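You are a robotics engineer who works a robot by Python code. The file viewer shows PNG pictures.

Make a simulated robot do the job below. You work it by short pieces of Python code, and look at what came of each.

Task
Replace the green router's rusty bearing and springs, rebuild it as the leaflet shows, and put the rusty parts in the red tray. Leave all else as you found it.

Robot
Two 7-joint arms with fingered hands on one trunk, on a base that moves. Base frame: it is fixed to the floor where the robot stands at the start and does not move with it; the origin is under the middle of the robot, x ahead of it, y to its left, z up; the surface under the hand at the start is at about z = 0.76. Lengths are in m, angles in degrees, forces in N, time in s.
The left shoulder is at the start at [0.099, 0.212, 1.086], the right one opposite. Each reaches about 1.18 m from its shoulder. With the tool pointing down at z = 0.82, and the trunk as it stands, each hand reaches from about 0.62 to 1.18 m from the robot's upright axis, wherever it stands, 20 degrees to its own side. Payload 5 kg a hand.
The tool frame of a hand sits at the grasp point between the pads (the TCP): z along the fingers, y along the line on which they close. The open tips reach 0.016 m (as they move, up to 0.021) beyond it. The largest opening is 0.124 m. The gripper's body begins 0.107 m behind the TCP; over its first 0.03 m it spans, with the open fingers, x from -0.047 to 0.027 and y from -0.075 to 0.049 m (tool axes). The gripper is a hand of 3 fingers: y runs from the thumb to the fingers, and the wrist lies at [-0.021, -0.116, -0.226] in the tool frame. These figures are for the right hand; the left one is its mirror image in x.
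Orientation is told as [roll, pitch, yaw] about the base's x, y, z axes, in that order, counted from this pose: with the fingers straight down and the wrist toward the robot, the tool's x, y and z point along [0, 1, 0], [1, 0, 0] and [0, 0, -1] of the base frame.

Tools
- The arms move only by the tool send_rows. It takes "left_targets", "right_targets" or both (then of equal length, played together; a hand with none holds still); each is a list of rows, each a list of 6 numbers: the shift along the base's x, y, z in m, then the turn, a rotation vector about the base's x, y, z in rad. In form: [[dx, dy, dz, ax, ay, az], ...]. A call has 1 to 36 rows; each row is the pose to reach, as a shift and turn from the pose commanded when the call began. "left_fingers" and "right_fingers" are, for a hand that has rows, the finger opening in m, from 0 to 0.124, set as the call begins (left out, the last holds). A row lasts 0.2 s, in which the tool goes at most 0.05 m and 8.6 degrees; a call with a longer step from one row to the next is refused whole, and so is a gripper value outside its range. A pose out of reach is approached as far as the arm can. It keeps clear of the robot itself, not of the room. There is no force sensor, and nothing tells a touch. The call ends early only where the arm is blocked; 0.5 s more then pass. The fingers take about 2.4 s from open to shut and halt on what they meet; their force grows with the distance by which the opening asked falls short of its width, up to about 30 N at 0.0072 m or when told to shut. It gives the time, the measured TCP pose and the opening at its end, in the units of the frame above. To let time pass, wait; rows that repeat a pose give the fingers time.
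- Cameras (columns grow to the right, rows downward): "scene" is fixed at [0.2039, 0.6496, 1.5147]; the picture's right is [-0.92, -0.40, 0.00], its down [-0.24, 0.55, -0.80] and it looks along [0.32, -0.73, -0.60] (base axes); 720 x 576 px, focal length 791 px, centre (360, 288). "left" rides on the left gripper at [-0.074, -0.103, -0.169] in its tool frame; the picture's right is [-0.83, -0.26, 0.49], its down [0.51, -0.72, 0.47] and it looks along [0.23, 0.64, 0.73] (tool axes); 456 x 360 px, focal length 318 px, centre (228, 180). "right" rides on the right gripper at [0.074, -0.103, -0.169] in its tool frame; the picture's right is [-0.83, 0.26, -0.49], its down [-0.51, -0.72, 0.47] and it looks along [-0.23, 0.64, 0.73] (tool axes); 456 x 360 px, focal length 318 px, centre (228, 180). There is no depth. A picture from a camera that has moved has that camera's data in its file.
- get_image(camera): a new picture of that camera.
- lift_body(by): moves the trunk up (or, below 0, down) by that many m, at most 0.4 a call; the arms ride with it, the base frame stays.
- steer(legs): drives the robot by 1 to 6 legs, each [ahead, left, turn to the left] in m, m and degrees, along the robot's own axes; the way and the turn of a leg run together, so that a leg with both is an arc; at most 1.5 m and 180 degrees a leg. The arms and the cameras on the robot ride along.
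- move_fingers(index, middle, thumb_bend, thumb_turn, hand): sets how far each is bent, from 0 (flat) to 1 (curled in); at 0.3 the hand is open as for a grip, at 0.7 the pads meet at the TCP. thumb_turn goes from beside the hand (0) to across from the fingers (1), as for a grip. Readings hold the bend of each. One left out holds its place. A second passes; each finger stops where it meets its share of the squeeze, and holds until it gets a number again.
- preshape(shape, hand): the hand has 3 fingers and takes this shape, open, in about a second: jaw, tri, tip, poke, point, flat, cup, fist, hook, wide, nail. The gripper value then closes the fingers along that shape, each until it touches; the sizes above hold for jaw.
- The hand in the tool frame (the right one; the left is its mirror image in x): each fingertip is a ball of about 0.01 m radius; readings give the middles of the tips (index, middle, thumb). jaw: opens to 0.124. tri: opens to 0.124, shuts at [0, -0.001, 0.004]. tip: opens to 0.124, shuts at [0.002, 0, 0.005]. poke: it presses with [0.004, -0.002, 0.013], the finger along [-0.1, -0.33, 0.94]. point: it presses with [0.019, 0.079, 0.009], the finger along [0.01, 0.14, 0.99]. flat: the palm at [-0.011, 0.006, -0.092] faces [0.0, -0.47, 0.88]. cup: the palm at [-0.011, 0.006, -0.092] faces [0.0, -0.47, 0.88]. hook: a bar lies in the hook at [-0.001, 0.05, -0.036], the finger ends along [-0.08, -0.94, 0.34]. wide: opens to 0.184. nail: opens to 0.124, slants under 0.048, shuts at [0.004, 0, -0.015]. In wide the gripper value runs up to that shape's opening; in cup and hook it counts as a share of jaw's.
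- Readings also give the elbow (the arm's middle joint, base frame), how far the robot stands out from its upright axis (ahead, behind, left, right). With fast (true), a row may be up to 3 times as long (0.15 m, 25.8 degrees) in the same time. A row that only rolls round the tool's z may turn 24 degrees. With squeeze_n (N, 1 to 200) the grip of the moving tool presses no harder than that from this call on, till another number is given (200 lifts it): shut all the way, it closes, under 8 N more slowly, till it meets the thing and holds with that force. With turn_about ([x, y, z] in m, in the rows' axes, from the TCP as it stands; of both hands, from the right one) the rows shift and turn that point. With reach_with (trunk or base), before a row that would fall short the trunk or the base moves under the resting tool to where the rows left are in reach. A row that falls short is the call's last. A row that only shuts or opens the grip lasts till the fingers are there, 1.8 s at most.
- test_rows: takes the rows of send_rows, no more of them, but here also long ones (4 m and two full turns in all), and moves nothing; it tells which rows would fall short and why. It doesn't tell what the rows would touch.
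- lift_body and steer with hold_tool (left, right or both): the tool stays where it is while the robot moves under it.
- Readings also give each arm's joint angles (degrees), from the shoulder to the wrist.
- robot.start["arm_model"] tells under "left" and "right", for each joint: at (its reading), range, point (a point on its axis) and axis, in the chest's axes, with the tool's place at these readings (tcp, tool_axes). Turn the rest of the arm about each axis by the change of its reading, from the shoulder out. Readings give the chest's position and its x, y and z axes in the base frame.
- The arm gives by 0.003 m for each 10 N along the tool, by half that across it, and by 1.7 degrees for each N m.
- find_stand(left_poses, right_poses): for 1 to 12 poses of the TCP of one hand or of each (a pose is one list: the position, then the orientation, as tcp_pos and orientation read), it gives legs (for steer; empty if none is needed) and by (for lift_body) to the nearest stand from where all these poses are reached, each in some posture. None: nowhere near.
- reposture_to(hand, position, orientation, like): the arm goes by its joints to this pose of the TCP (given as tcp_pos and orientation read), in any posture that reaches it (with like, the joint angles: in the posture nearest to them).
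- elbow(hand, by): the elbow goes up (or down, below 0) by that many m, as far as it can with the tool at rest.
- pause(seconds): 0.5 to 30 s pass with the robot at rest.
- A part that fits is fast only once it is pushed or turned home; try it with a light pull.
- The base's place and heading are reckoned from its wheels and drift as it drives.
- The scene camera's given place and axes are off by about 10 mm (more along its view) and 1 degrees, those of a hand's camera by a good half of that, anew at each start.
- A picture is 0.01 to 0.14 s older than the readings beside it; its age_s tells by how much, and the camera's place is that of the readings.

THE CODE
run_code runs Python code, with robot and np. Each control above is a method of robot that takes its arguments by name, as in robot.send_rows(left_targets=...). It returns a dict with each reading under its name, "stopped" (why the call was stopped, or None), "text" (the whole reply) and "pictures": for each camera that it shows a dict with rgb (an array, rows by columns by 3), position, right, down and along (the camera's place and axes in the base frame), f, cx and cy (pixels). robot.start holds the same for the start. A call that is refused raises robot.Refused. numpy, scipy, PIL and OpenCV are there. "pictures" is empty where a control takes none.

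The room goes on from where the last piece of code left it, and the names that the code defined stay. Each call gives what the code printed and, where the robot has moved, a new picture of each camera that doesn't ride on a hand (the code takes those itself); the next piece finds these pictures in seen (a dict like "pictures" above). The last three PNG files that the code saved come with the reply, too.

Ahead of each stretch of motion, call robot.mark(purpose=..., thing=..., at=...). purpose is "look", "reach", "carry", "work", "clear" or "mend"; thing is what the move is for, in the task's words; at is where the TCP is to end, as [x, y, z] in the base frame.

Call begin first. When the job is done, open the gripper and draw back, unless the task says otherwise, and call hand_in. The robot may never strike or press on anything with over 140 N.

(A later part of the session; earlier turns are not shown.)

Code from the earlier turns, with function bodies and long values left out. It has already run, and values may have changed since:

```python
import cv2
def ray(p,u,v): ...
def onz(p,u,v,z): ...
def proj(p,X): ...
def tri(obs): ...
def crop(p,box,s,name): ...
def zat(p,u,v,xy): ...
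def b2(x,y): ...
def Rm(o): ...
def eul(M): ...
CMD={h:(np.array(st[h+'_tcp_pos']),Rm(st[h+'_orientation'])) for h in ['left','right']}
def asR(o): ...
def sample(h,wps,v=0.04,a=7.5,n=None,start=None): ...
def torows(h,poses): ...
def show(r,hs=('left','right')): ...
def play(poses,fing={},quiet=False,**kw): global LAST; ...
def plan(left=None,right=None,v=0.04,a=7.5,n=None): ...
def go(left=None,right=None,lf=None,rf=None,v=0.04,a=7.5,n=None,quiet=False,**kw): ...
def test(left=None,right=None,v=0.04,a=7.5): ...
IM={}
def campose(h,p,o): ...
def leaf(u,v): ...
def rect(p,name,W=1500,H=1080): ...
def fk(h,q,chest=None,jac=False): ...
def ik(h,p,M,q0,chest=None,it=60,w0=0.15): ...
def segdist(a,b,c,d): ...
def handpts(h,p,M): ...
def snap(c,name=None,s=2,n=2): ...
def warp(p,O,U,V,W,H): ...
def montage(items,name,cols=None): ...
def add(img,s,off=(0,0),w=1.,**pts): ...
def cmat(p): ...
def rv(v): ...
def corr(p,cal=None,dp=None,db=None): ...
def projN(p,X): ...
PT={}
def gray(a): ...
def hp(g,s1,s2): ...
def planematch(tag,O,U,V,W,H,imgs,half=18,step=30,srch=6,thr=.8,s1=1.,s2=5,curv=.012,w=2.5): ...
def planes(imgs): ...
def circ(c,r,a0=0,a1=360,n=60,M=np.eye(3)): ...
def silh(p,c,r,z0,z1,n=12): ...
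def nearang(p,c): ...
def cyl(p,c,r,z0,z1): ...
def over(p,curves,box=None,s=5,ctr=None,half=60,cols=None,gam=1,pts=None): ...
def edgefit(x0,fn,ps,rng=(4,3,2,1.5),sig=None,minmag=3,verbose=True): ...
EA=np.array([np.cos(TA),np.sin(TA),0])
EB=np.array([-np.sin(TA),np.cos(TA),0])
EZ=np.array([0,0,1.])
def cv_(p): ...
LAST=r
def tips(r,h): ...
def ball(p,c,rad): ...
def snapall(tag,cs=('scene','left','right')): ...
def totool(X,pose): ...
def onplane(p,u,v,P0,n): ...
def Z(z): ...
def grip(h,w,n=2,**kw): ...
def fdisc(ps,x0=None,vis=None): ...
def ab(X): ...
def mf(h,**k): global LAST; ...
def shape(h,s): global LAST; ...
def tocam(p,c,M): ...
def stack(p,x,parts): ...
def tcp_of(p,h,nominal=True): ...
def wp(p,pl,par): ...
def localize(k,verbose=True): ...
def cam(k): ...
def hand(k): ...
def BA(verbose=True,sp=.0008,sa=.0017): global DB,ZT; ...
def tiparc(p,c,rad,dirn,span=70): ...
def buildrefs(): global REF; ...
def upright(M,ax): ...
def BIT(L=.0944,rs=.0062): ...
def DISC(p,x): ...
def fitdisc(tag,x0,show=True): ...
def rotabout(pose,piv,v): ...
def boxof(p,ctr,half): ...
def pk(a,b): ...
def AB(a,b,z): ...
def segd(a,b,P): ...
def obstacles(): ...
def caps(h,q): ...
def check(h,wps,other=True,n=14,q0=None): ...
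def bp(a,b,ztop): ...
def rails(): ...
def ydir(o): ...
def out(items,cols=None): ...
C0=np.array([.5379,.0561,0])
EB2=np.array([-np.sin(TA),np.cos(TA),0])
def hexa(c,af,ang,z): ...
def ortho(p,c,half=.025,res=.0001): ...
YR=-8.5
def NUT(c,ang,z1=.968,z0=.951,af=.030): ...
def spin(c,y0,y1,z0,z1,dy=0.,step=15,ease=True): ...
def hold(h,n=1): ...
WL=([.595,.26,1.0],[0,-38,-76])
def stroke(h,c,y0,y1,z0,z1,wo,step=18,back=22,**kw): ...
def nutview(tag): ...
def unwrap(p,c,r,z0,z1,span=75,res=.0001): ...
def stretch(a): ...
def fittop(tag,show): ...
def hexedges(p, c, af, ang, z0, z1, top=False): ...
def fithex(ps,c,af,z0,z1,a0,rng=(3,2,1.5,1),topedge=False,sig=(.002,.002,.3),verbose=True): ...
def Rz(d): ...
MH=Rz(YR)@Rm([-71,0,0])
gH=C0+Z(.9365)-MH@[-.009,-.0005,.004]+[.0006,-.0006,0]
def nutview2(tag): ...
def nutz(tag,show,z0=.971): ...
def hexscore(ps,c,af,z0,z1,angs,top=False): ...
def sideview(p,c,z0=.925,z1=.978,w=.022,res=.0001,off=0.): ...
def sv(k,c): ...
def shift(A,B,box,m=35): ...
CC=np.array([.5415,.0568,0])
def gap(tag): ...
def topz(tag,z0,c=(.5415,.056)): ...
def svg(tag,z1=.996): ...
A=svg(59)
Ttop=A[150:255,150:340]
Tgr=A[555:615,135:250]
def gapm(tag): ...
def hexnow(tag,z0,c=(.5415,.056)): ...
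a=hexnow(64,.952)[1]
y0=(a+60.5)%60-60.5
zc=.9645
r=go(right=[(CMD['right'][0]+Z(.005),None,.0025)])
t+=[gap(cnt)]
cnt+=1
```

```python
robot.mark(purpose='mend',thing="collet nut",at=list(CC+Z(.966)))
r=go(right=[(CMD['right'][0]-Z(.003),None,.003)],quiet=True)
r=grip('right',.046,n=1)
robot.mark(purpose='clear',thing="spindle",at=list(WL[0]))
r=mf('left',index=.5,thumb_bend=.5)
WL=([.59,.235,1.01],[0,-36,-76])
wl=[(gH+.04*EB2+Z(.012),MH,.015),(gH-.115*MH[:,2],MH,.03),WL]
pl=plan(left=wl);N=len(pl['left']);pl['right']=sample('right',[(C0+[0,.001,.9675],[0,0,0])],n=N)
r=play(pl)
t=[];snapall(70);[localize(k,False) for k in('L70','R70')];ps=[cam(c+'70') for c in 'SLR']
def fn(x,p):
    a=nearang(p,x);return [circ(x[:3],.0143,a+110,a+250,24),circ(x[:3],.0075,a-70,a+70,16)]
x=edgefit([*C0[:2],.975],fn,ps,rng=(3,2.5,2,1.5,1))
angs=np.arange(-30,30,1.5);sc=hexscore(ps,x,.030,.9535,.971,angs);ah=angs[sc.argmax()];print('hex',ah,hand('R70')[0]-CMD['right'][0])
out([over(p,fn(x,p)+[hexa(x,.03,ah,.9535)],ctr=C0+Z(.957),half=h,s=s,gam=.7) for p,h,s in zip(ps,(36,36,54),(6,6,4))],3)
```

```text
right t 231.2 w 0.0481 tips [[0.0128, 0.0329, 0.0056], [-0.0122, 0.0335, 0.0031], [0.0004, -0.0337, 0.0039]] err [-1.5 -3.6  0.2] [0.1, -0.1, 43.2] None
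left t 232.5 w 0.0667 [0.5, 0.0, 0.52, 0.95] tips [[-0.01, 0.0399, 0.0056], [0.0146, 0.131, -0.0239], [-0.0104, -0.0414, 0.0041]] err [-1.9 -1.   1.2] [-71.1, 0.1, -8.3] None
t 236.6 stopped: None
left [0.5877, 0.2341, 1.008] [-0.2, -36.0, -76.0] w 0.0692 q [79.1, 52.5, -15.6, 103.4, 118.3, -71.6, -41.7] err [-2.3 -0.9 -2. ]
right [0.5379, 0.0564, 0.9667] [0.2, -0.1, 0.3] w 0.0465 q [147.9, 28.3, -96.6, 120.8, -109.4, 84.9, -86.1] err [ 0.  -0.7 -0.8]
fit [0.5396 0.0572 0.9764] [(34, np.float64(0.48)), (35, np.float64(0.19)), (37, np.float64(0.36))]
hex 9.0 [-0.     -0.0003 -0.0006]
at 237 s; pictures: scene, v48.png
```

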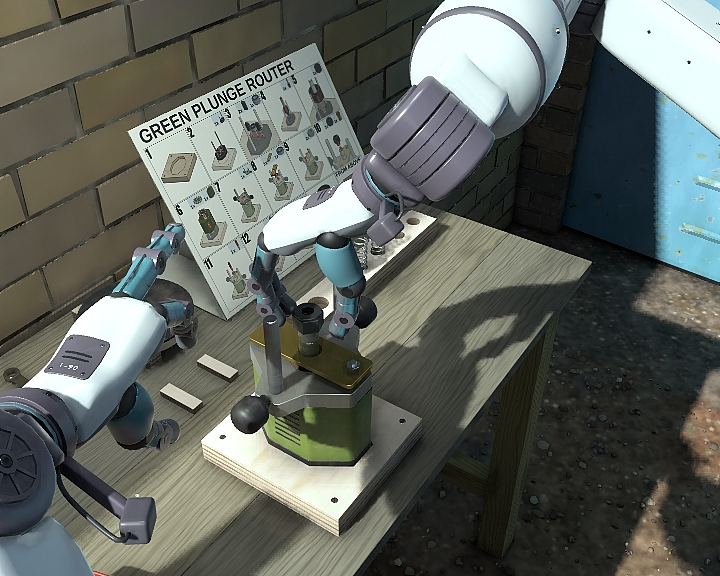

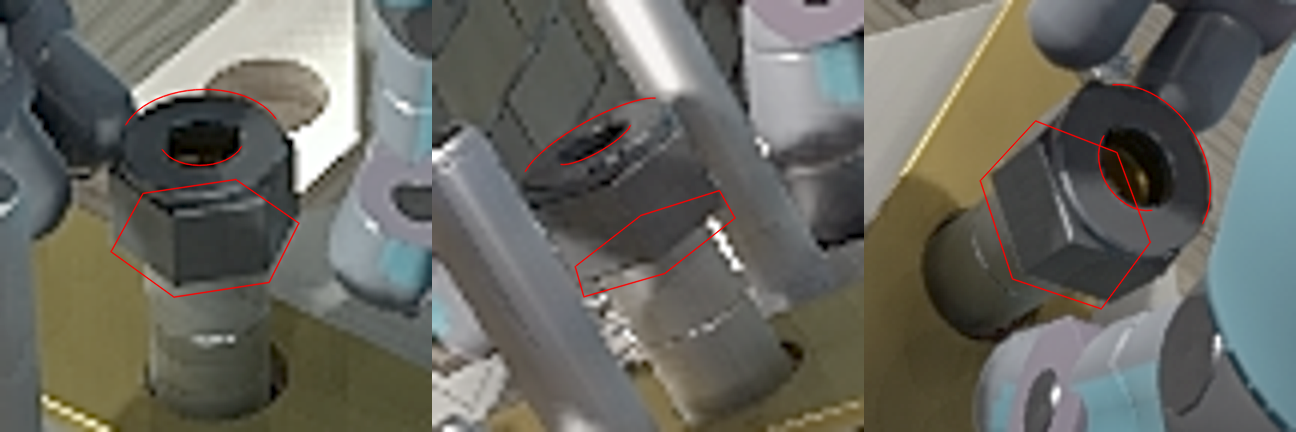

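```python
oN=[0,0,9];gN=np.r_[x[:2],.968]+.001*ydir(oN)+[0,.0004,0]
robot.mark(purpose='reach',thing="collet nut",at=list(gN))
r=go(right=[(gN,oN)],a=5,quiet=True)
r=grip('right',0,n=1,squeeze_n=15);snapall(71,['right'])
robot.mark(purpose='carry',thing="collet nut",at=list(gN+Z(.03)))
r=go(right=[(gN+Z(.012),oN,.004),(gN+Z(.034),oN,.008)]);print(r['right_fingertips'])
snapall(72);[localize(k,False) for k in('L72','R72')];ps=[cam(c+'72') for c in 'SLR']
out([over(p,[],ctr=C0+Z(.975),half=h,s=s,gam=.7) for p,h,s in zip(ps,(48,48,72),(6,6,4))],3)
```

```text
right t 239.1 w 0.0219 tips [[0.0124, 0.0202, 0.005], [-0.0125, 0.0202, 0.0049], [-0.0001, -0.0259, 0.0048]] err [-0.3 -1.7  1.2] [0.1, -0.2, 9.1] None
t 241.2 stopped: None
right [0.5414, 0.0556, 1.0011] [0.1, -0.2, 9.1] w 0.0237 q [150.0, 30.6, -94.5, 119.6, -105.9, 80.5, -97.3] err [ 0.8 -2.2 -0.9]
[[0.0132, 0.0208, 0.0039], [-0.0122, 0.0198, 0.0052], [0.0003, -0.0238, 0.0038]]
at 241 s; pictures: scene, v49.png
```

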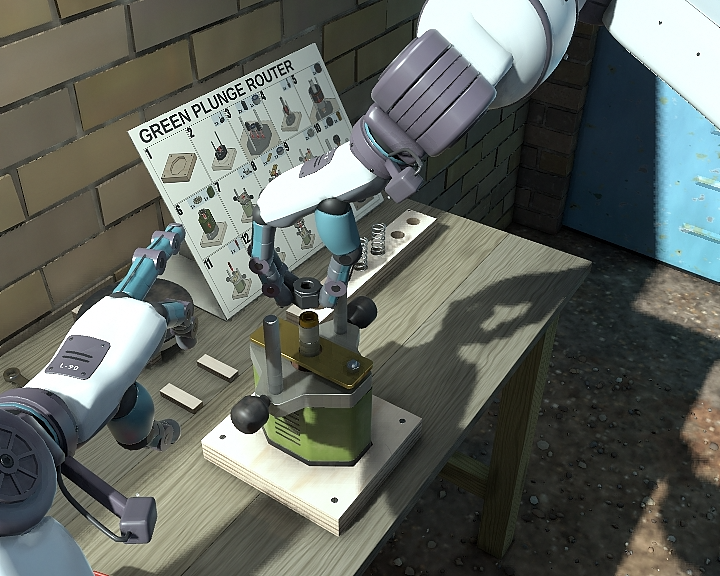

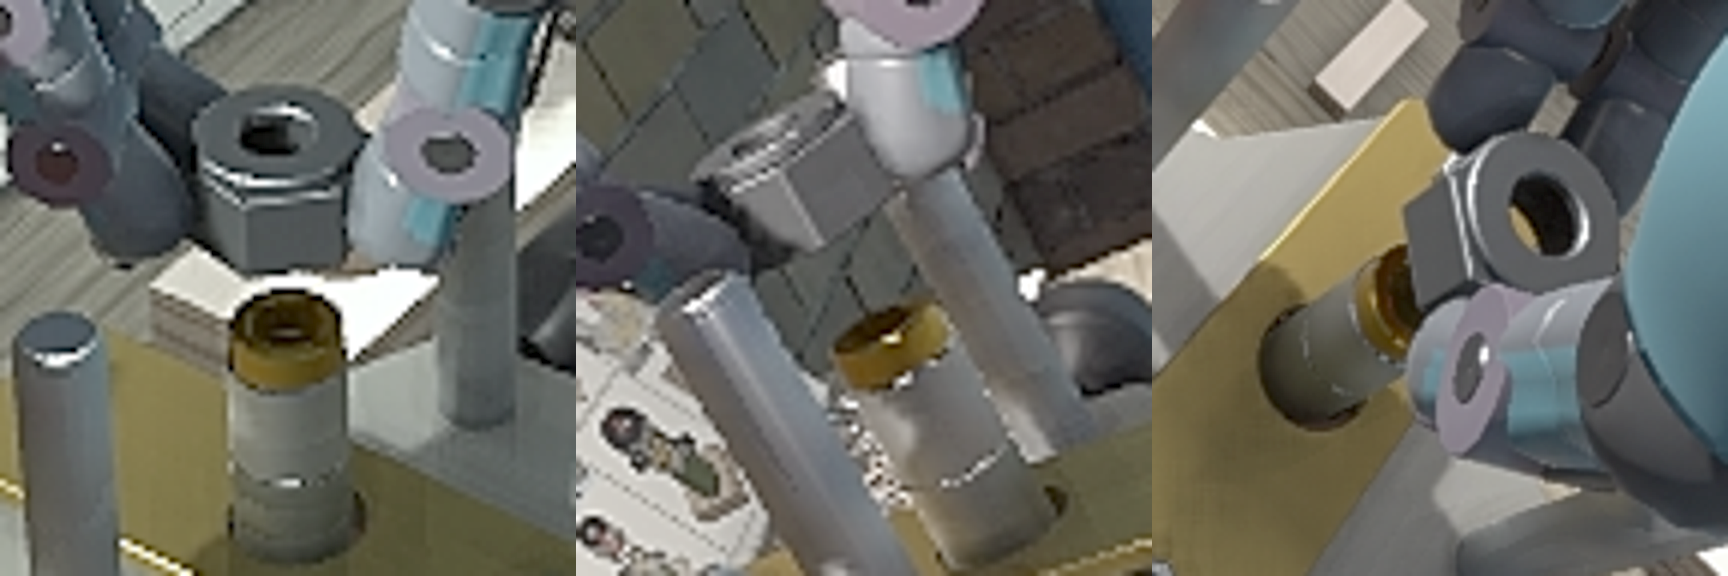

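```python
pN=AB(.555,-.065,0);gNd=pN+Z(.761+.0138)
robot.mark(purpose='carry',thing="collet nut",at=list(gNd))
wps=[(gN+Z(.055),oN,.02),(gN+[0,-.04,.075],oN,.03),(pN+[0,.04,1.0],oN),(pN+Z(.86),oN),(gNd+Z(.012),oN,.025)]
check('right',wps)
r=go(right=wps)
snapall(73,['right','scene']);p=localize('R73');hp_,hM=hand('R73');print(hp_-CMD['right'][0],hp_)
r=go(right=[(gNd,oN,.004)]);print(r['right_fingertips'])
snapall(74,['right','scene'])
out([over(cam(k),[],ctr=pN+Z(.775),half=h,s=s,gam=.7) for k,h,s in [('S73',40,6),('S74',40,6),('R74',60,4)]],3)
```

```text
right ikerr 0.0 [ 124.   60.  -95.  131. -131.   70. -110.] {'body': (0.07, 'hand'), 'rack': (0.058, 'hand'), 'table': (0.076, 'hand')}
t 244.4 stopped: None
right [0.5352, -0.1646, 0.786] [0.0, 0.2, 9.1] w 0.0237 q [131.7, 59.4, -104.9, 130.7, -130.6, 65.8, -107.0] err [ 0.8 -1.4 -0.8]
R73 17 dp [ 0.3  0.  -1. ] [ 0.03  0.13 -0.  ] sd [0.36 0.3  0.4 ]
[ 0.0016 -0.0011 -0.0012] [ 0.536  -0.1642  0.7856]
t 245.7 stopped: None
right [0.5345, -0.1654, 0.7756] [0.0, 0.2, 9.1] w 0.0239 q [130.6, 59.3, -105.2, 130.7, -132.0, 65.5, -106.4] err [ 0.1 -2.2  0.8]
[[0.0132, 0.0208, 0.0039], [-0.0121, 0.0205, 0.005], [-0.0011, -0.024, 0.0031]]
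at 246 s; pictures: scene, v50.png
```

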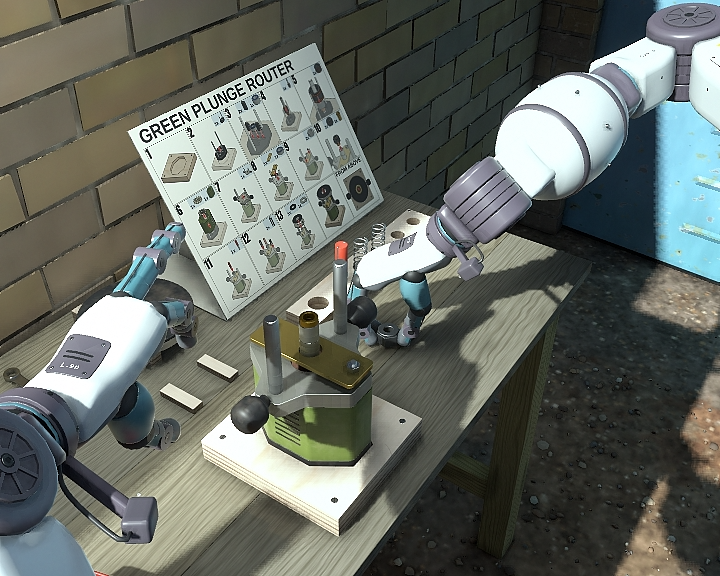

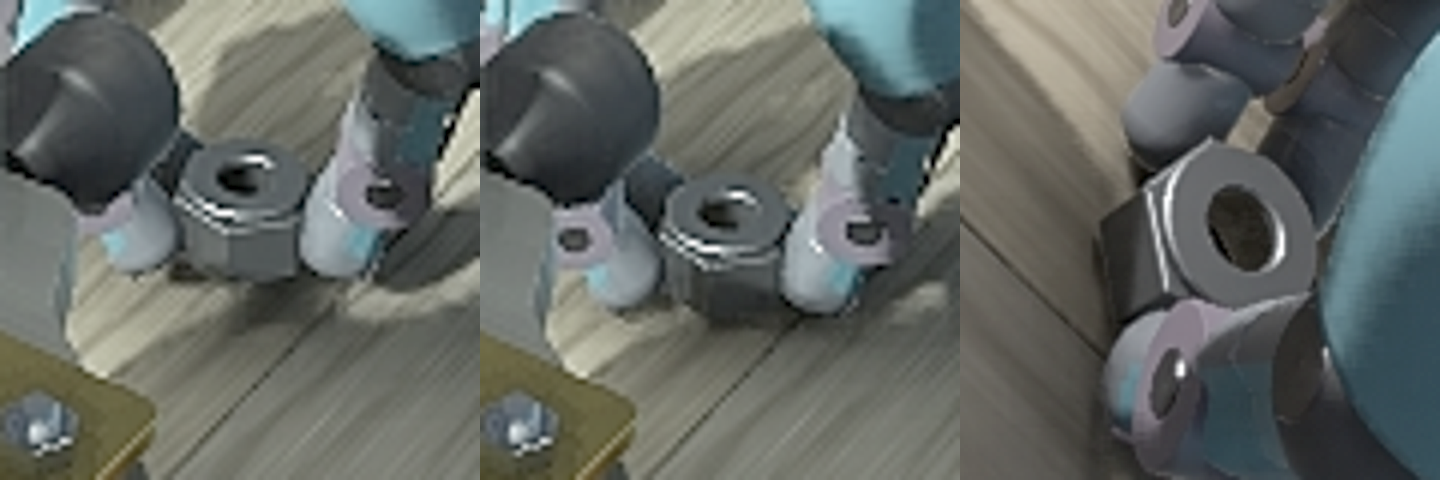

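```python
CNREL=(gNd.copy(),asR(oN))
robot.mark(purpose='clear',thing="collet nut",at=list(gNd+Z(.05)))
r=grip('right',.044,n=1)
snapall(75,['right','scene'])
def orthoab(p,a,b,z,ha,hb,res=.0002,gam=.7,grid=.01):
    im=warp(p,AB(a+ha,b+hb,z),-EB*res,-EA*res,int(2*hb/res),int(2*ha/res))[0];im=(255*(im/255.)**gam).astype('u1')
    if grid:
        for aa in np.arange(np.ceil((a-ha)/grid)*grid,a+ha,grid):
            y=int((a+ha-aa)/res);cv2.line(im,(0,y),(10,y),(255,255,0),1);cv2.putText(im,'%.3f'%aa,(11,y+4),0,.33,(255,255,0))
        for bb in np.arange(np.ceil((b-hb)/grid)*grid,b+hb,grid):
            x=int((b+hb-bb)/res);cv2.line(im,(x,0),(x,10),(255,255,0),1);cv2.putText(im,'%.3f'%bb,(x-16,22),0,.33,(255,255,0))
    return im
out([orthoab(cam(k),.845,.29,.764,.1,.03) for k in ['R26','R4','L0','S34','L1']])
```

```text
right t 247.4 w 0.045 tips [[0.012, 0.0301, 0.0053], [-0.0124, 0.0316, 0.0044], [0.0005, -0.0316, 0.0037]] err [-0.3 -2.3  0.6] [0.0, 0.2, 9.2] None
at 247 s; pictures: scene, v51.png
```

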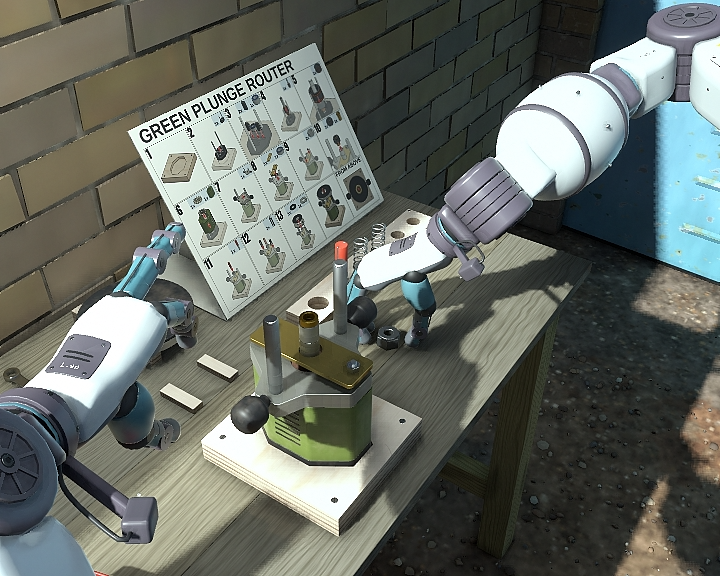

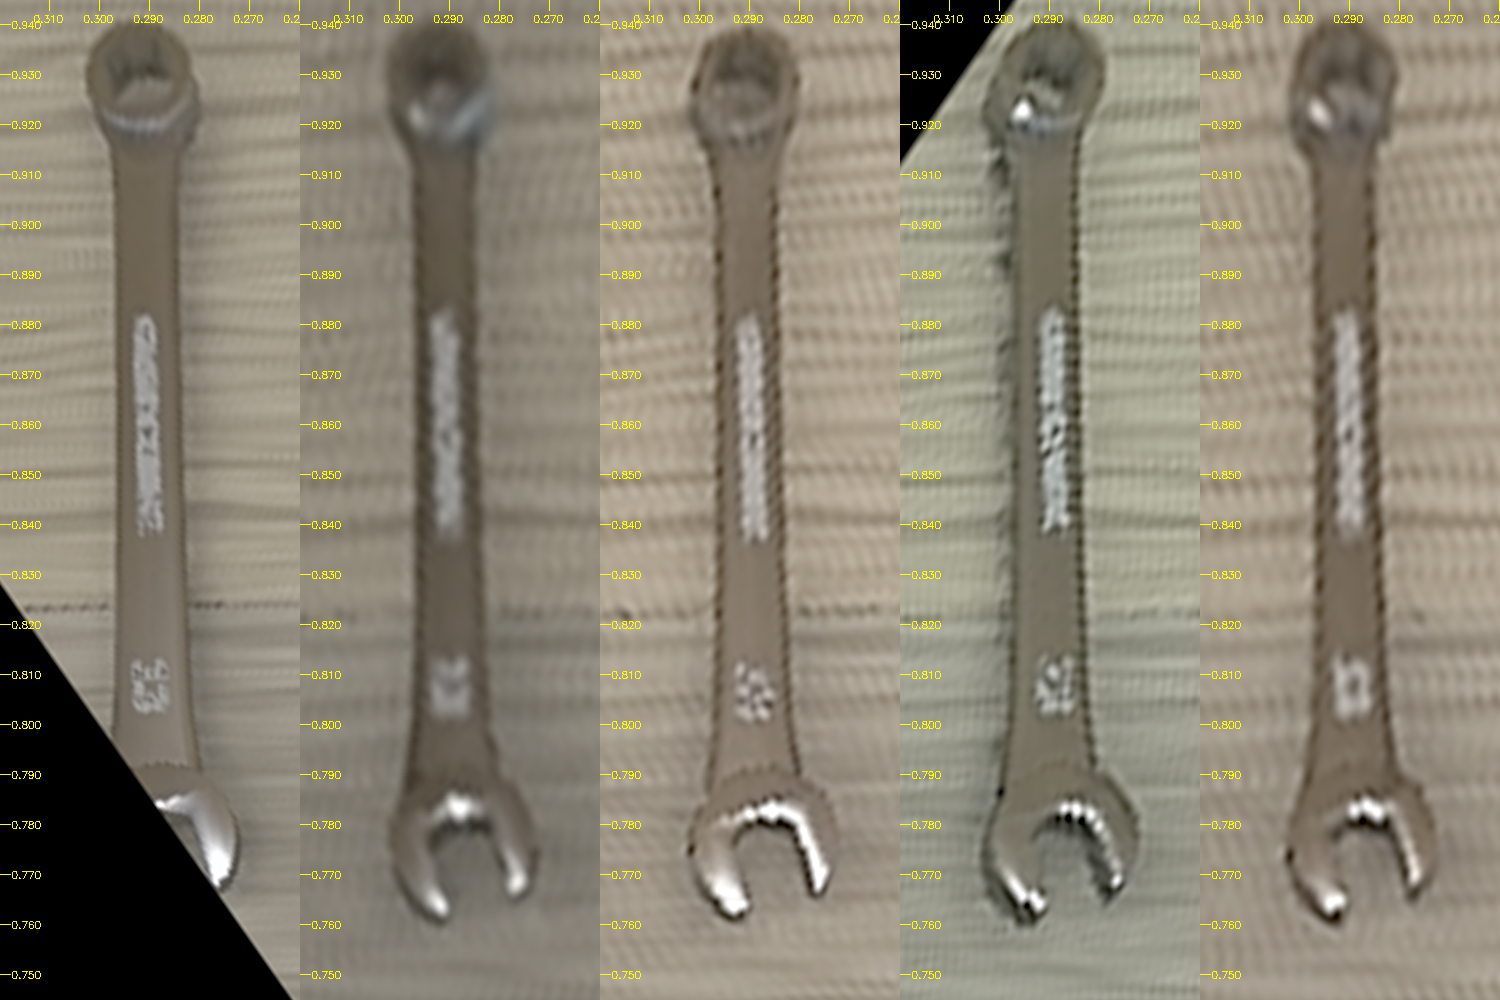

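```python
oSp=[0,0,-99.6];pSp=AB(.848,.2899,0)
robot.mark(purpose='reach',thing="spanner",at=list(pSp+Z(.76)))
shape('left','nail')
wl=[([.72,.215,.99],[0,-18,-88]),(pSp+Z(.87),oSp),(pSp+Z(.79),oSp,.02)]
WR=([.515,-.135,1.02],[0,-28,40])
wr=[(gNd+Z(.04),oN,.02),([.525,-.16,.93],[0,-12,22]),WR]
check('left',wl);check('right',wr);test(left=wl,right=wr)
```

```text
left nail 0.1177 [[0.0006, 0.0699, 0.0037], [0.0126, -0.0047, -0.0498], [-0.0003, -0.0711, 0.0029]]
left ikerr 0.0231 [122.   9. -79.  14. 116. -90. -95.] {'cols': (0.06, 'fore'), 'body': (0.065, 'fore')}
right ikerr 0.0 [ 136.   74.  -86.  137. -113.   39. -141.] {'body': (0.069, 'hand'), 'rack': (0.057, 'hand'), 'table': (0.071, 'hand')}
left hand would fall short: row 9, 10, 11, 12, 13, 14 (row 9: the arm is stretched; short by 0.011 m and 1.0 degrees; the last pose is in reach with the trunk moved by -0.1 m; with reach_with the robot looks for a place from which the rows are in reach)
left fingertips at the last pose, as now bent (base frame): [[0.874, 0.065, 0.787], [0.899, 0.136, 0.842], [0.897, 0.205, 0.787]]
right fingertips at the last pose, as now bent (base frame): [[0.526, -0.112, 1.027], [0.539, -0.131, 1.027], [0.502, -0.147, 1.009]]
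at 248 s; pictures: scene
```

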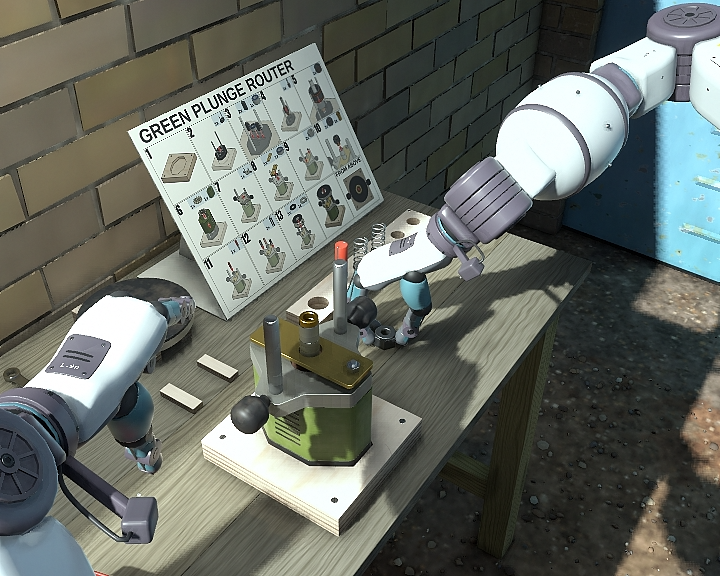

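```python
wl=[([.72,.2,1.0],[0,-16,-88]),(AB(.805,.292,.96),oSp)]
r=go(left=wl,right=wr,lf=.024)
def body(by,**k):
    global LAST
    before={h:np.array(LAST[h+'_tcp_pos']) for h in CMD}
    r=robot.lift_body(by=by,**k);LAST=r
    for h in CMD:
        held=k.get('hold_tool') in(h,'both')
        print(h,'moved',np.array(r[h+'_tcp_pos'])-before[h])
        CMD[h]=(CMD[h][0]+(0 if held else np.array(r[h+'_tcp_pos'])-before[h]),CMD[h][1] if np.abs(eul(CMD[h][1])-r[h+'_orientation']).max()<1 else Rm(r[h+'_orientation']))
    show(r);print(r['chest position'],r['chest axes'][0],r['trunk travel left (down, up)'],r['left_fingertips']);return r
r=body(-.1,hold_tool='right')
test(left=[(pSp+Z(.79),oSp),(pSp+Z(.755),oSp)]);check('left',[(pSp+Z(.79),oSp),(pSp+Z(.755),oSp)])
```

```text
t 251.6 stopped: None
left [0.8432, 0.1412, 0.9613] [-0.1, -0.4, -99.7] w 0.0239 q [125.5, 12.8, -51.2, 26.9, 92.6, -102.7, -81.2] err [-1.  -2.2  1.3]
right [0.5129, -0.138, 1.0197] [0.1, -28.3, 39.9] w 0.0435 q [143.4, 74.7, -94.3, 137.1, -114.2, 37.0, -139.9] err [-2.1 -3.  -0.3]
left moved [-0.0003  0.0018 -0.1007]
right moved [-0.0002 -0.0002  0.0004]
t 253.8 stopped: None
left [0.8429, 0.143, 0.8606] [-0.1, -0.2, -99.6] w 0.0239 q [121.1, 11.0, -22.9, 41.8, 68.6, -112.6, -74.4] err [-1.  -2.2  1.3]
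right [0.5127, -0.1382, 1.0201] [0.0, -28.3, 39.9] w 0.0435 q [157.1, 73.7, -86.2, 135.5, -97.3, 46.0, -144.8] err [-2.3 -3.2  0.1]
[-0.0075, 0.0005, 0.983] [0.743, -0.0004, -0.6693] [-0.165, 0.399] [[-0.0051, 0.0223, -0.014], [0.0138, -0.003, -0.0576], [-0.0028, -0.023, -0.0166]]
every row is in reach
left fingertips at the last pose, as now bent (base frame): [[0.877, 0.111, 0.769], [0.899, 0.134, 0.812], [0.886, 0.155, 0.771]]
left ikerr 0.0 [130.  10. -73.  18. 111. -94. -90.] {'cols': (0.064, 'fore'), 'body': (0.021, 'fore'), 'wall': (0.062, 'wrist'), 'table': (0.044, 'hand')}
at 254 s; pictures: scene
```

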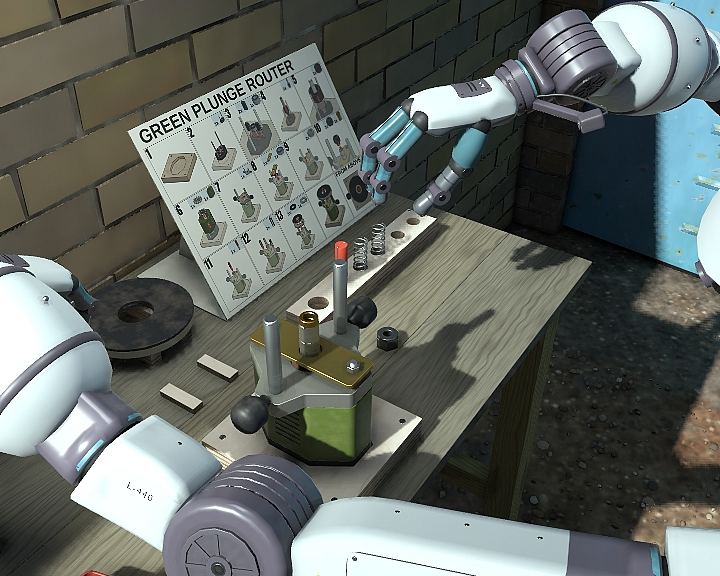

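```python
print(LAST['left_elbow'])
MS=Rm(oSp);gSp=pSp-MS@[-.004,-.0003,0]+[.001,.0015,0]
r=go(left=[(gSp+Z(.81),oSp,.03),(gSp+Z(.772),oSp,.014)]);print(r['left_elbow'],r['left_fingertips'])
snapall(76);p=localize('L76');hp_,hM=hand('L76');T=hp_+np.array(r['left_fingertips'])@hM.T;print(ab(T[0]),ab(T[2]),hp_-CMD['left'][0])
out([over(p,[ball(p,T[0],.0093),ball(p,T[2],.0105),np.array([AB(.8,.2893,.7645),AB(.91,.2905,.7645)])],box=(130,120,420,330),s=4,gam=.7),orthoab(p,.81,.29,.7645,.06,.03)])
```

```text
[0.479, 0.2852, 0.9117]
t 255.2 stopped: None
left [0.8874, 0.1335, 0.8121] [-0.1, -0.2, -99.6] w 0.0239 q [131.9, 4.7, -33.5, 10.4, 71.6, -102.0, -91.5] err [-3.7 -0.6 40.1]
[0.4875, 0.2345, 1.0007] [[-0.0051, 0.0223, -0.014], [0.0138, -0.003, -0.0576], [-0.0028, -0.023, -0.0166]]
L76 no matches
[0.8437 0.2687 0.8258] [0.8454 0.314  0.8283] [-0.0042  0.0005  0.0397]
at 255 s; pictures: scene
```

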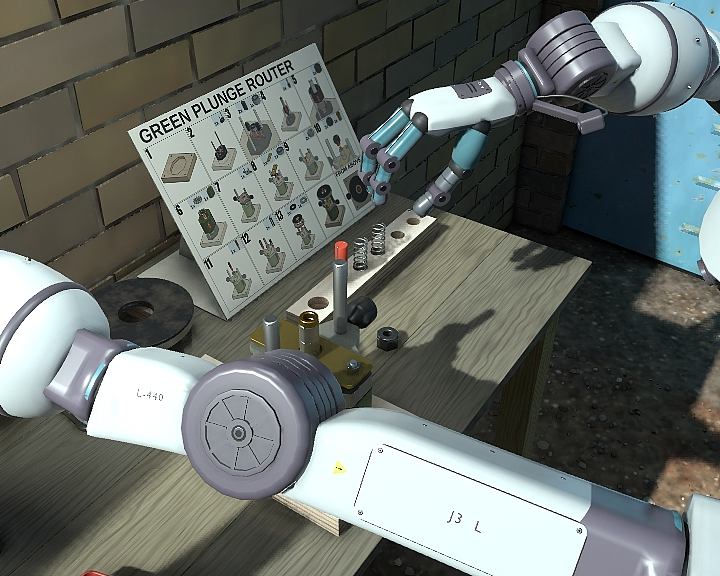

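```python
print('\n'.join(l for l in LAST['text'].split('\n') if not l.startswith('right')))
print(LAST.keys())
snapall(77,['right','scene'])
out([over(cam('R77'),[],box=(0,0,300,300),s=3,gam=.7),over(cam('L76'),[],box=(0,0,456,360),s=2,gam=.7)])
```

```text
clock: 255.2
left_tcp_pos: [0.8874, 0.1335, 0.8121]
left_orientation: [-0.1, -0.2, -99.6]
left_gripper_width: 0.0239
left_shape: nail
left_bend: [0.72, 0.93, 0.5, 1.0]
left_fingertips: [[-0.0051, 0.0223, -0.014], [0.0138, -0.003, -0.0576], [-0.0028, -0.023, -0.0166]]
left_joint angles: [131.9, 4.7, -33.5, 10.4, 71.6, -102.0, -91.5]
left_elbow: [0.4875, 0.2345, 1.0007]
left hand out of reach, approached as far as the arm can: row 4 (row 4: the arm is stretched; short by 0.013 m and 0.0 degrees)
left joints allow a turn about the tool's z of: [0.0, -160.0]
trunk travel left (down, up): [-0.165, 0.399]
robot x, y, heading: [-0.1185, -0.0003, 0.2]
stands out: [1.094, 0.305, 0.349, 0.74]
chest position: [-0.0068, 0.0011, 0.9847]
chest axes: [[0.7441, -0.0002, -0.668], [0.0004, 1.0, 0.0001], [0.668, -0.0003, 0.7441]]
dict_keys(['stopped', 'text', 'clock', 'left_tcp_pos', 'left_orientation', 'left_gripper_width', 'left_shape', 'left_bend', 'left_fingertips', 'left_joint angles', 'left_elbow', 'left hand out of reach, approached as far as the arm can', 'right_tcp_pos', 'right_orientation', 'right_gripper_width', 'right_shape', 'right_bend', 'right_fingertips', 'right_joint angles', 'right_elbow', "left joints allow a turn about the tool's z of", 'trunk travel left (down, up)', 'robot x, y, heading', 'stands out', 'chest position', 'chest axes', 'pictures'])
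at 255 s; pictures: v53.png
```

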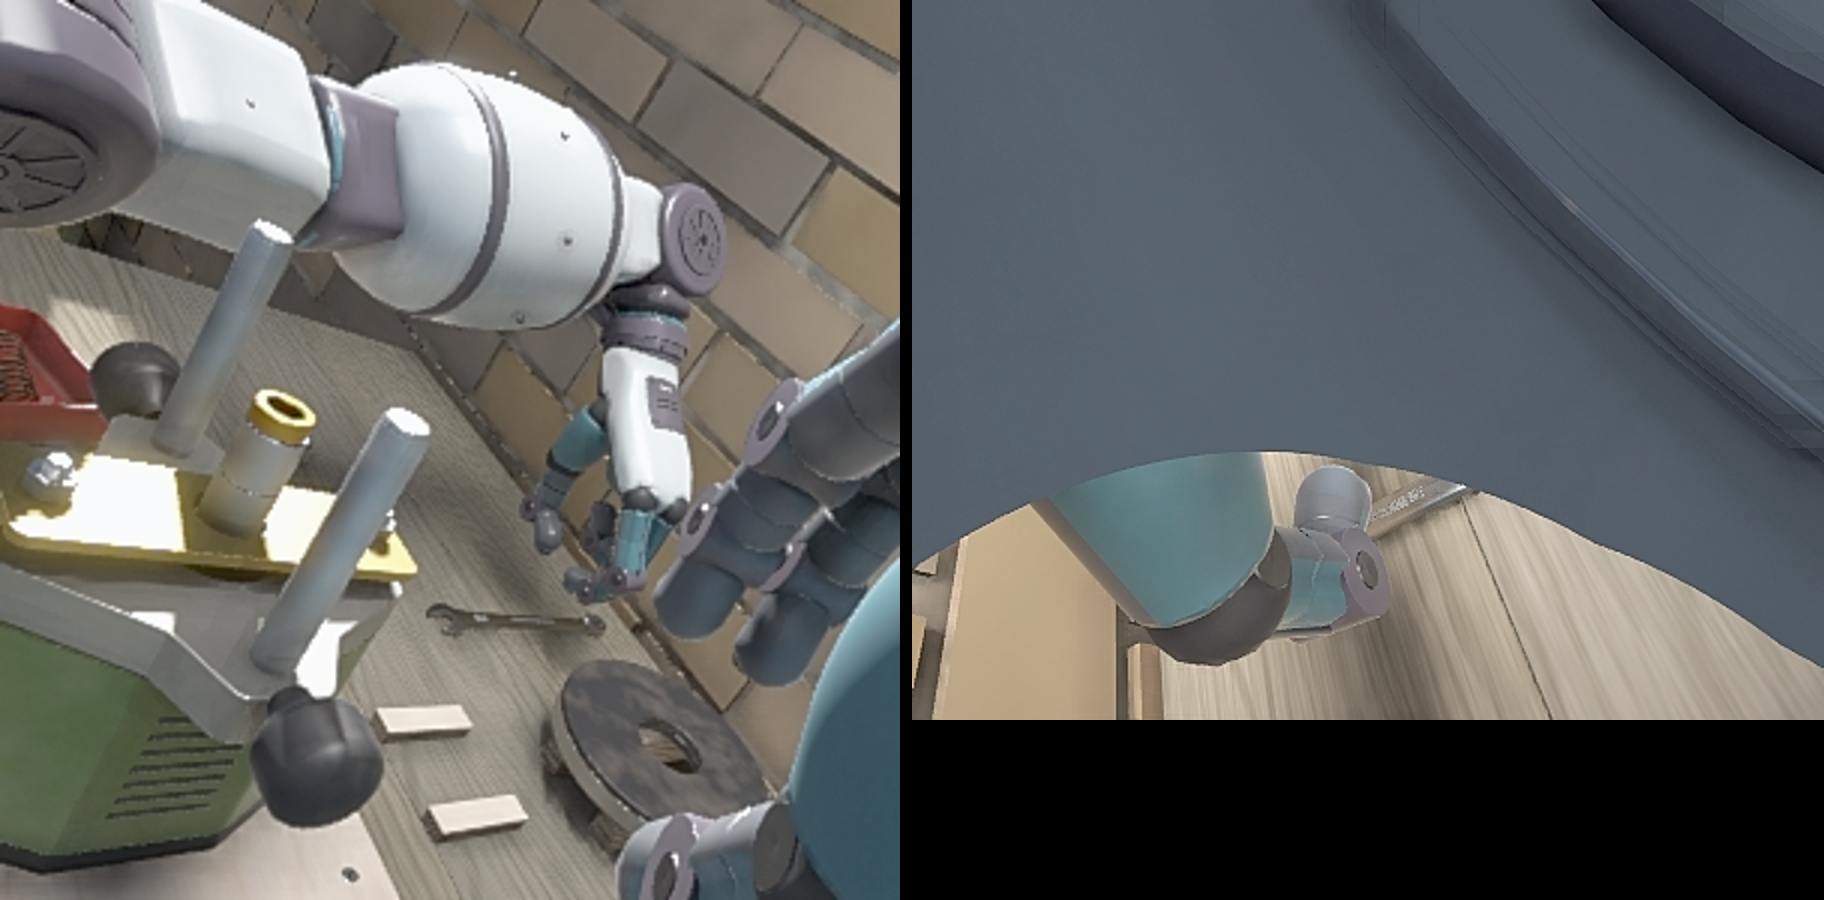

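```python
import time
show(LAST)
```

```text
t 255.2 stopped: None
left [0.8874, 0.1335, 0.8121] [-0.1, -0.2, -99.6] w 0.0239 q [131.9, 4.7, -33.5, 10.4, 71.6, -102.0, -91.5] err [-3.7 -0.6 40.1]
right [0.5129, -0.1383, 1.0192] [0.1, -28.3, 39.9] w 0.0435 q [156.8, 73.8, -86.4, 135.6, -97.6, 45.8, -144.8] err [-2.1 -3.3 -0.8]
at 255 s; pictures: none, as the robot has not moved
```

```python
S,L,R=snapall(78)
out([S['rgb'],cv2.resize(L['rgb'],None,fx=1.6,fy=1.6),cv2.resize(R['rgb'],None,fx=1.6,fy=1.6)],2)
```

```text
at 255 s; pictures: v54.png
```

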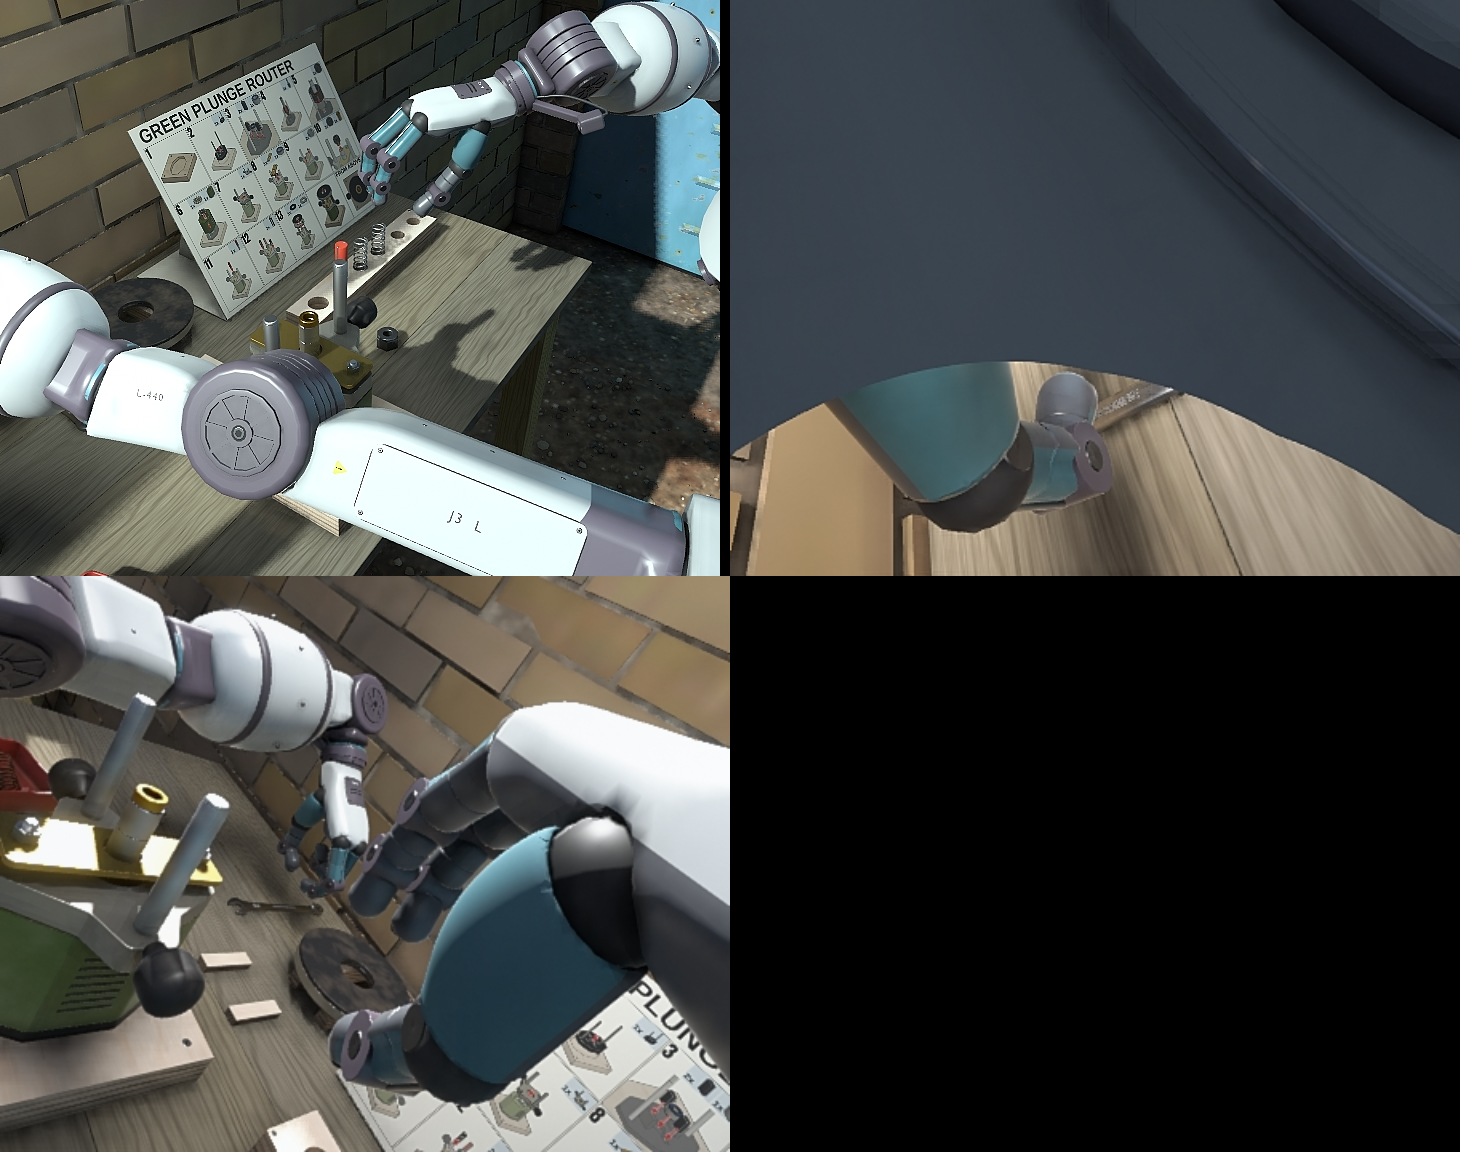

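```python
print(list(IM.keys()))
print(PT.keys())
# rank stored pictures by leaflet resolution
lc=(PT['lBR']+PT['lTL'])/2
rows=[]
for k in IM:
    try:
        p=cam(k);uv=projN(p,lc);d=np.linalg.norm(np.array(p['position'])-lc)
        H,W=p['rgb'].shape[:2]
        if (lc-p['position'])@p['along']>0 and 0<uv[0]<W and 0<uv[1]<H: rows.append((round(p['f']/d),k,uv.round()))
    except Exception as e: pass
print(sorted(rows,key=lambda x:-x[0])[:70])
k0=[k for k in IM if k[0].upper()=='S'][:3];print(k0)
out([cv2.resize(IM[k0[1]]['rgb'],None,fx=2,fy=2,interpolation=cv2.INTER_CUBIC)])
```

```text
['leaf1', 'L1', 'R1', 'L2', 'R2', 'L0', 'R0', 'S3', 'R3', 'S0', 'S4', 'L4', 'R4', 'S5', 'L5', 'R5', 'S6', 'L6', 'R6', 'S7', 'L7', 'R7', 'S8', 'L8', 'R8', 'S9', 'L9', 'R9', 'S10', 'L10', 'R10', 'S11', 'L11', 'R11', 'S12', 'L12', 'R12', 'S13', 'L13', 'R13', 'S14', 'L14', 'R14', 'S15', 'L15', 'R15', 'R16', 'L16', 'R17', 'R18', 'R19', 'S20', 'L20', 'R20', 'S21', 'L21', 'R21', 'S22', 'L22', 'R22', 'S23', 'L23', 'R23', 'S24', 'L24', 'R24', 'R25', 'S26', 'L26', 'R26', 'S27', 'L27', 'R27', 'S28', 'L28', 'R28', 'S29', 'L29', 'R29', 'L30', 'S30', 'L31', 'S31', 'L32', 'R32', 'L33', 'S34', 'L34', 'R34', 'S35', 'L35', 'R35', 'S36', 'L36', 'R36', 'S37', 'L37', 'R37', 'S38', 'L38', 'R38', 'S39', 'L39', 'R39', 'S40', 'L40', 'S41', 'L41', 'S42', 'L42', 'S43', 'L43', 'L43b', 'S43b', 'R43', 'S44', 'L44', 'R44', 'S45', 'L45', 'S46', 'L46', 'R46', 'S47', 'L47', 'R47', 'S48', 'L48', 'R48', 'S49', 'L49', 'S50', 'L50', 'S51', 'L51', 'R51', 'S52', 'L52', 'R52', 'S53', 'L53', 'R53', 'S54', 'L54', 'R54', 'L54b', 'S55', 'L55', 'R55', 'S56', 'L56', 'R56', 'S57', 'L57', 'R57', 'S58', 'L58', 'R58', 'S59', 'L59', 'R59', 'S60', 'L60', 'R60', 'S61', 'L61', 'R61', 'S62', 'L62', 'R62', 'S63', 'L63', 'R63', 'S64', 'L64',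 'R64', 'S65', 'L65', 'R65', 'S66', 'L66', 'R66', 'S70', 'L70', 'R70', 'R71', 'S72', 'L72', 'R72', 'R73', 'S73', 'R74', 'S74', 'R75', 'S75', 'S76', 'L76', 'R76', 'R77', 'S77', 'S78', 'L78', 'R78']
dict_keys(['raFL', 'raFR', 'raNR', 'raNL', 'rbNR', 'rbNL', 's1FL', 's1FR', 's1NR', 's1NL', 's2FL', 's2FR', 's2NR', 's2NL', 'jFL', 'jNR', 'scFL', 'scNR', 'bit', 'nutN', 'lTL', 'lBR', 'lTR', 'kFR', 'kNR', 'h5', 'h6', 'lBL', 'rbFL', 'rbFR', 'jFR', 'scFR', 'kFL', 'h1', 'h2', 'ks1', 'ks2', 'spR', 'brg', 'ft4_0', 'ft4_2', 'ft4_1', 'ft7_0', 'ft7_2', 'ft7_1', 'ft15_0', 'ft15_2', 'ft13_0', 'ft13_2', 'lf_24_24', 'lf_56_24', 'lf_88_24', 'lf_120_24', 'lf_152_24', 'lf_184_24', 'lf_248_24', 'lf_280_24', 'lf_312_24', 'lf_344_24', 'lf_376_24', 'lf_24_56', 'lf_56_56', 'lf_88_56', 'lf_120_56', 'lf_152_56', 'lf_184_56', 'lf_216_56', 'lf_248_56', 'lf_280_56', 'lf_312_56', 'lf_344_56', 'lf_376_56', 'lf_24_88', 'lf_56_88', 'lf_88_88', 'lf_120_88', 'lf_152_88', 'lf_184_88', 'lf_216_88', 'lf_248_88', 'lf_280_88', 'lf_312_88', 'lf_344_88', 'lf_376_88', 'lf_24_120', 'lf_56_120', 'lf_88_120', 'lf_120_120', 'lf_152_120', 'lf_184_120', 'lf_216_120', 'lf_248_120', 'lf_280_120', 'lf_312_120', 'lf_344_120', 'lf_376_120', 'lf_24_152', 'lf_56_152', 'lf_88_152', 'lf_120_152', 'lf_152_152', 'lf_184_152', 'lf_216_152', 'lf_248_152', 'lf_280_152', 'lf_312_152', 'lf_344_152', 'lf_376_152', 'lf_24_184', 'lf_56_184', 'lf_88_184', 'lf_120_184', 'lf_152_184', 'lf_184_184', 'lf_216_184', 'lf_248_184', 'lf_280_184', 'lf_312_184', 'lf_344_184', 'lf_376_184', 'lf_24_216', 'lf_56_216', 'lf_88_216', 'lf_120_216', 'lf_152_216', 'lf_184_216', 'lf_216_216', 'lf_248_216', 'lf_280_216', 'lf_312_216', 'lf_344_216', 'lf_376_216', 'lf_24_248', 'lf_56_248', 'lf_88_248', 'lf_120_248', 'lf_152_248', 'lf_184_248', 'lf_216_248', 'lf_248_248',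 'lf_280_248', 'lf_312_248', 'lf_344_248', 'lf_376_248', 'tb_134_26', 'tb_170_26', 'tb_206_26', 'tb_242_26', 'tb_278_26', 'tb_314_26', 'tb_350_26', 'tb_386_26', 'tb_422_26', 'tb_458_26', 'tb_134_62', 'tb_278_62', 'tb_314_62', 'tb_350_62', 'tb_422_62', 'tb_494_62', 'tb_170_98', 'tb_206_98', 'tb_242_98', 'tb_278_98', 'tb_314_98', 'tb_350_98', 'tb_134_134', 'tb_170_134', 'tb_206_134', 'tb_242_134', 'tb_278_134', 'tb_314_134', 'tb_350_134', 'tb_386_134', 'tb_98_170', 'tb_134_170', 'tb_170_170', 'tb_206_170', 'tb_242_170', 'tb_278_170', 'tb_314_170', 'tb_350_170', 'tb_458_170', 'tb_134_206', 'tb_170_206', 'tb_278_206', 'tb_314_206', 'tb_350_206', 'tb_386_206', 'tb_422_206', 'tb_458_206', 'tb_530_206', 'tb_566_206', 'tb_710_206', 'tb_206_242', 'tb_278_242', 'tb_314_242', 'tb_350_242', 'tb_386_242', 'tb_422_242', 'tb_710_242', 'tb_746_242', 'tb_278_278', 'tb_314_278', 'tb_350_278', 'tb_386_278', 'tb_530_278', 'tb_638_278', 'tb_674_278', 'tb_710_278', 'tb_746_278', 'tb_314_314', 'tb_350_314', 'tb_386_314', 'tb_422_314', 'tb_458_314', 'tb_638_314', 'tb_674_314', 'tb_710_314', 'tb_746_314', 'tb_314_350', 'tb_458_350', 'tb_494_350', 'tb_530_350', 'tb_566_350', 'tb_602_350', 'tb_638_350', 'tb_674_350', 'tb_710_350', 'tb_746_350', 'tb_566_386', 'tb_602_386', 'tb_638_386', 'tb_674_386', 'tb_710_386', 'tb_746_386', 'tb_674_422', 'tb_710_422', 'tb_746_422', 'cLt', 'cRt', 'colt', 'stN', 'stF'])
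[(1027, 'leaf1', array([ 12., 127.])), (881, 'R19', array([345., 112.])), (866, 'R18', array([333., 122.])), (862, 'R16', array([325., 127.])), (858, 'R17', array([331., 126.])), (764, 'R1', array([34., 73.])), (706, 'R0', array([254., 208.])), (643, 'R2', array([311., 169.])), (617, 'S3', array([274., 171.])), (617, 'S0', array([274., 171.])), (617, 'S4', array([274., 171.])), (617, 'S5', array([274., 171.])), (617, 'S6', array([274., 171.])), (617, 'S7', array([274., 171.])), (617, 'S8', array([274., 171.])), (617, 'S9', array([274., 171.])), (617, 'S10', array([274., 171.])), (617, 'S11', array([274., 171.])), (617, 'S12', array([274., 171.])), (617, 'S13', array([274., 171.])), (617, 'S14', array([274., 171.])), (617, 'S15', array([274., 171.])), (617, 'S20', array([274., 171.])), (617, 'S21', array([274., 171.])), (617, 'S22', array([274., 171.])), (617, 'S23', array([274., 171.])), (617, 'S24', array([274., 171.])), (617, 'S26', array([274., 171.])), (617, 'S27', array([274., 171.])), (617, 'S28', array([274., 171.])), (617, 'S29', array([274., 171.])), (617, 'S30', array([274., 171.])), (617, 'S31', array([274., 171.])), (617, 'S34', array([274., 171.])), (617, 'S35', array([274., 171.])), (617, 'S36', array([274., 171.])), (617, 'S37', array([274., 171.])), (617, 'S38', array([274., 171.])), (617, 'S39', array([274., 171.])), (617, 'S40', array([274., 171.])), (617, 'S41', array([274., 171.])), (617, 'S42', array([274., 171.])), (617, 'S43', array([274., 171.])), (617, 'S43b', array([274., 171.])), (617, 'S44', array([274., 171.])), (617, 'S45', array([274., 171.])), (617, 'S46', array([274., 171.])), (617, 'S47', array([274., 171.])), (617, 'S48', array([274., 171.])), (617, 'S49', array([274., 171.])), (617, 'S50', array([274., 171.])), (617, 'S51', array([274.,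 171.])), (617, 'S52', array([274., 171.])), (617, 'S53', array([274., 171.])), (617, 'S54', array([274., 171.])), (617, 'S55', array([274., 171.])), (617, 'S56', array([274., 171.])), (617, 'S57', array([274., 171.])), (617, 'S58', array([274., 171.])), (617, 'S59', array([274., 171.])), (617, 'S60', array([274., 171.])), (617, 'S61', array([274., 171.])), (617, 'S62', array([274., 171.])), (617, 'S63', array([274., 171.])), (617, 'S64', array([274., 171.])), (617, 'S65', array([274., 171.])), (617, 'S66', array([274., 171.])), (617, 'S70', array([274., 171.])), (617, 'S72', array([274., 171.])), (617, 'S73', array([274., 171.]))]
['S3', 'S0', 'S4']
at 255 s; pictures: v55.png
```

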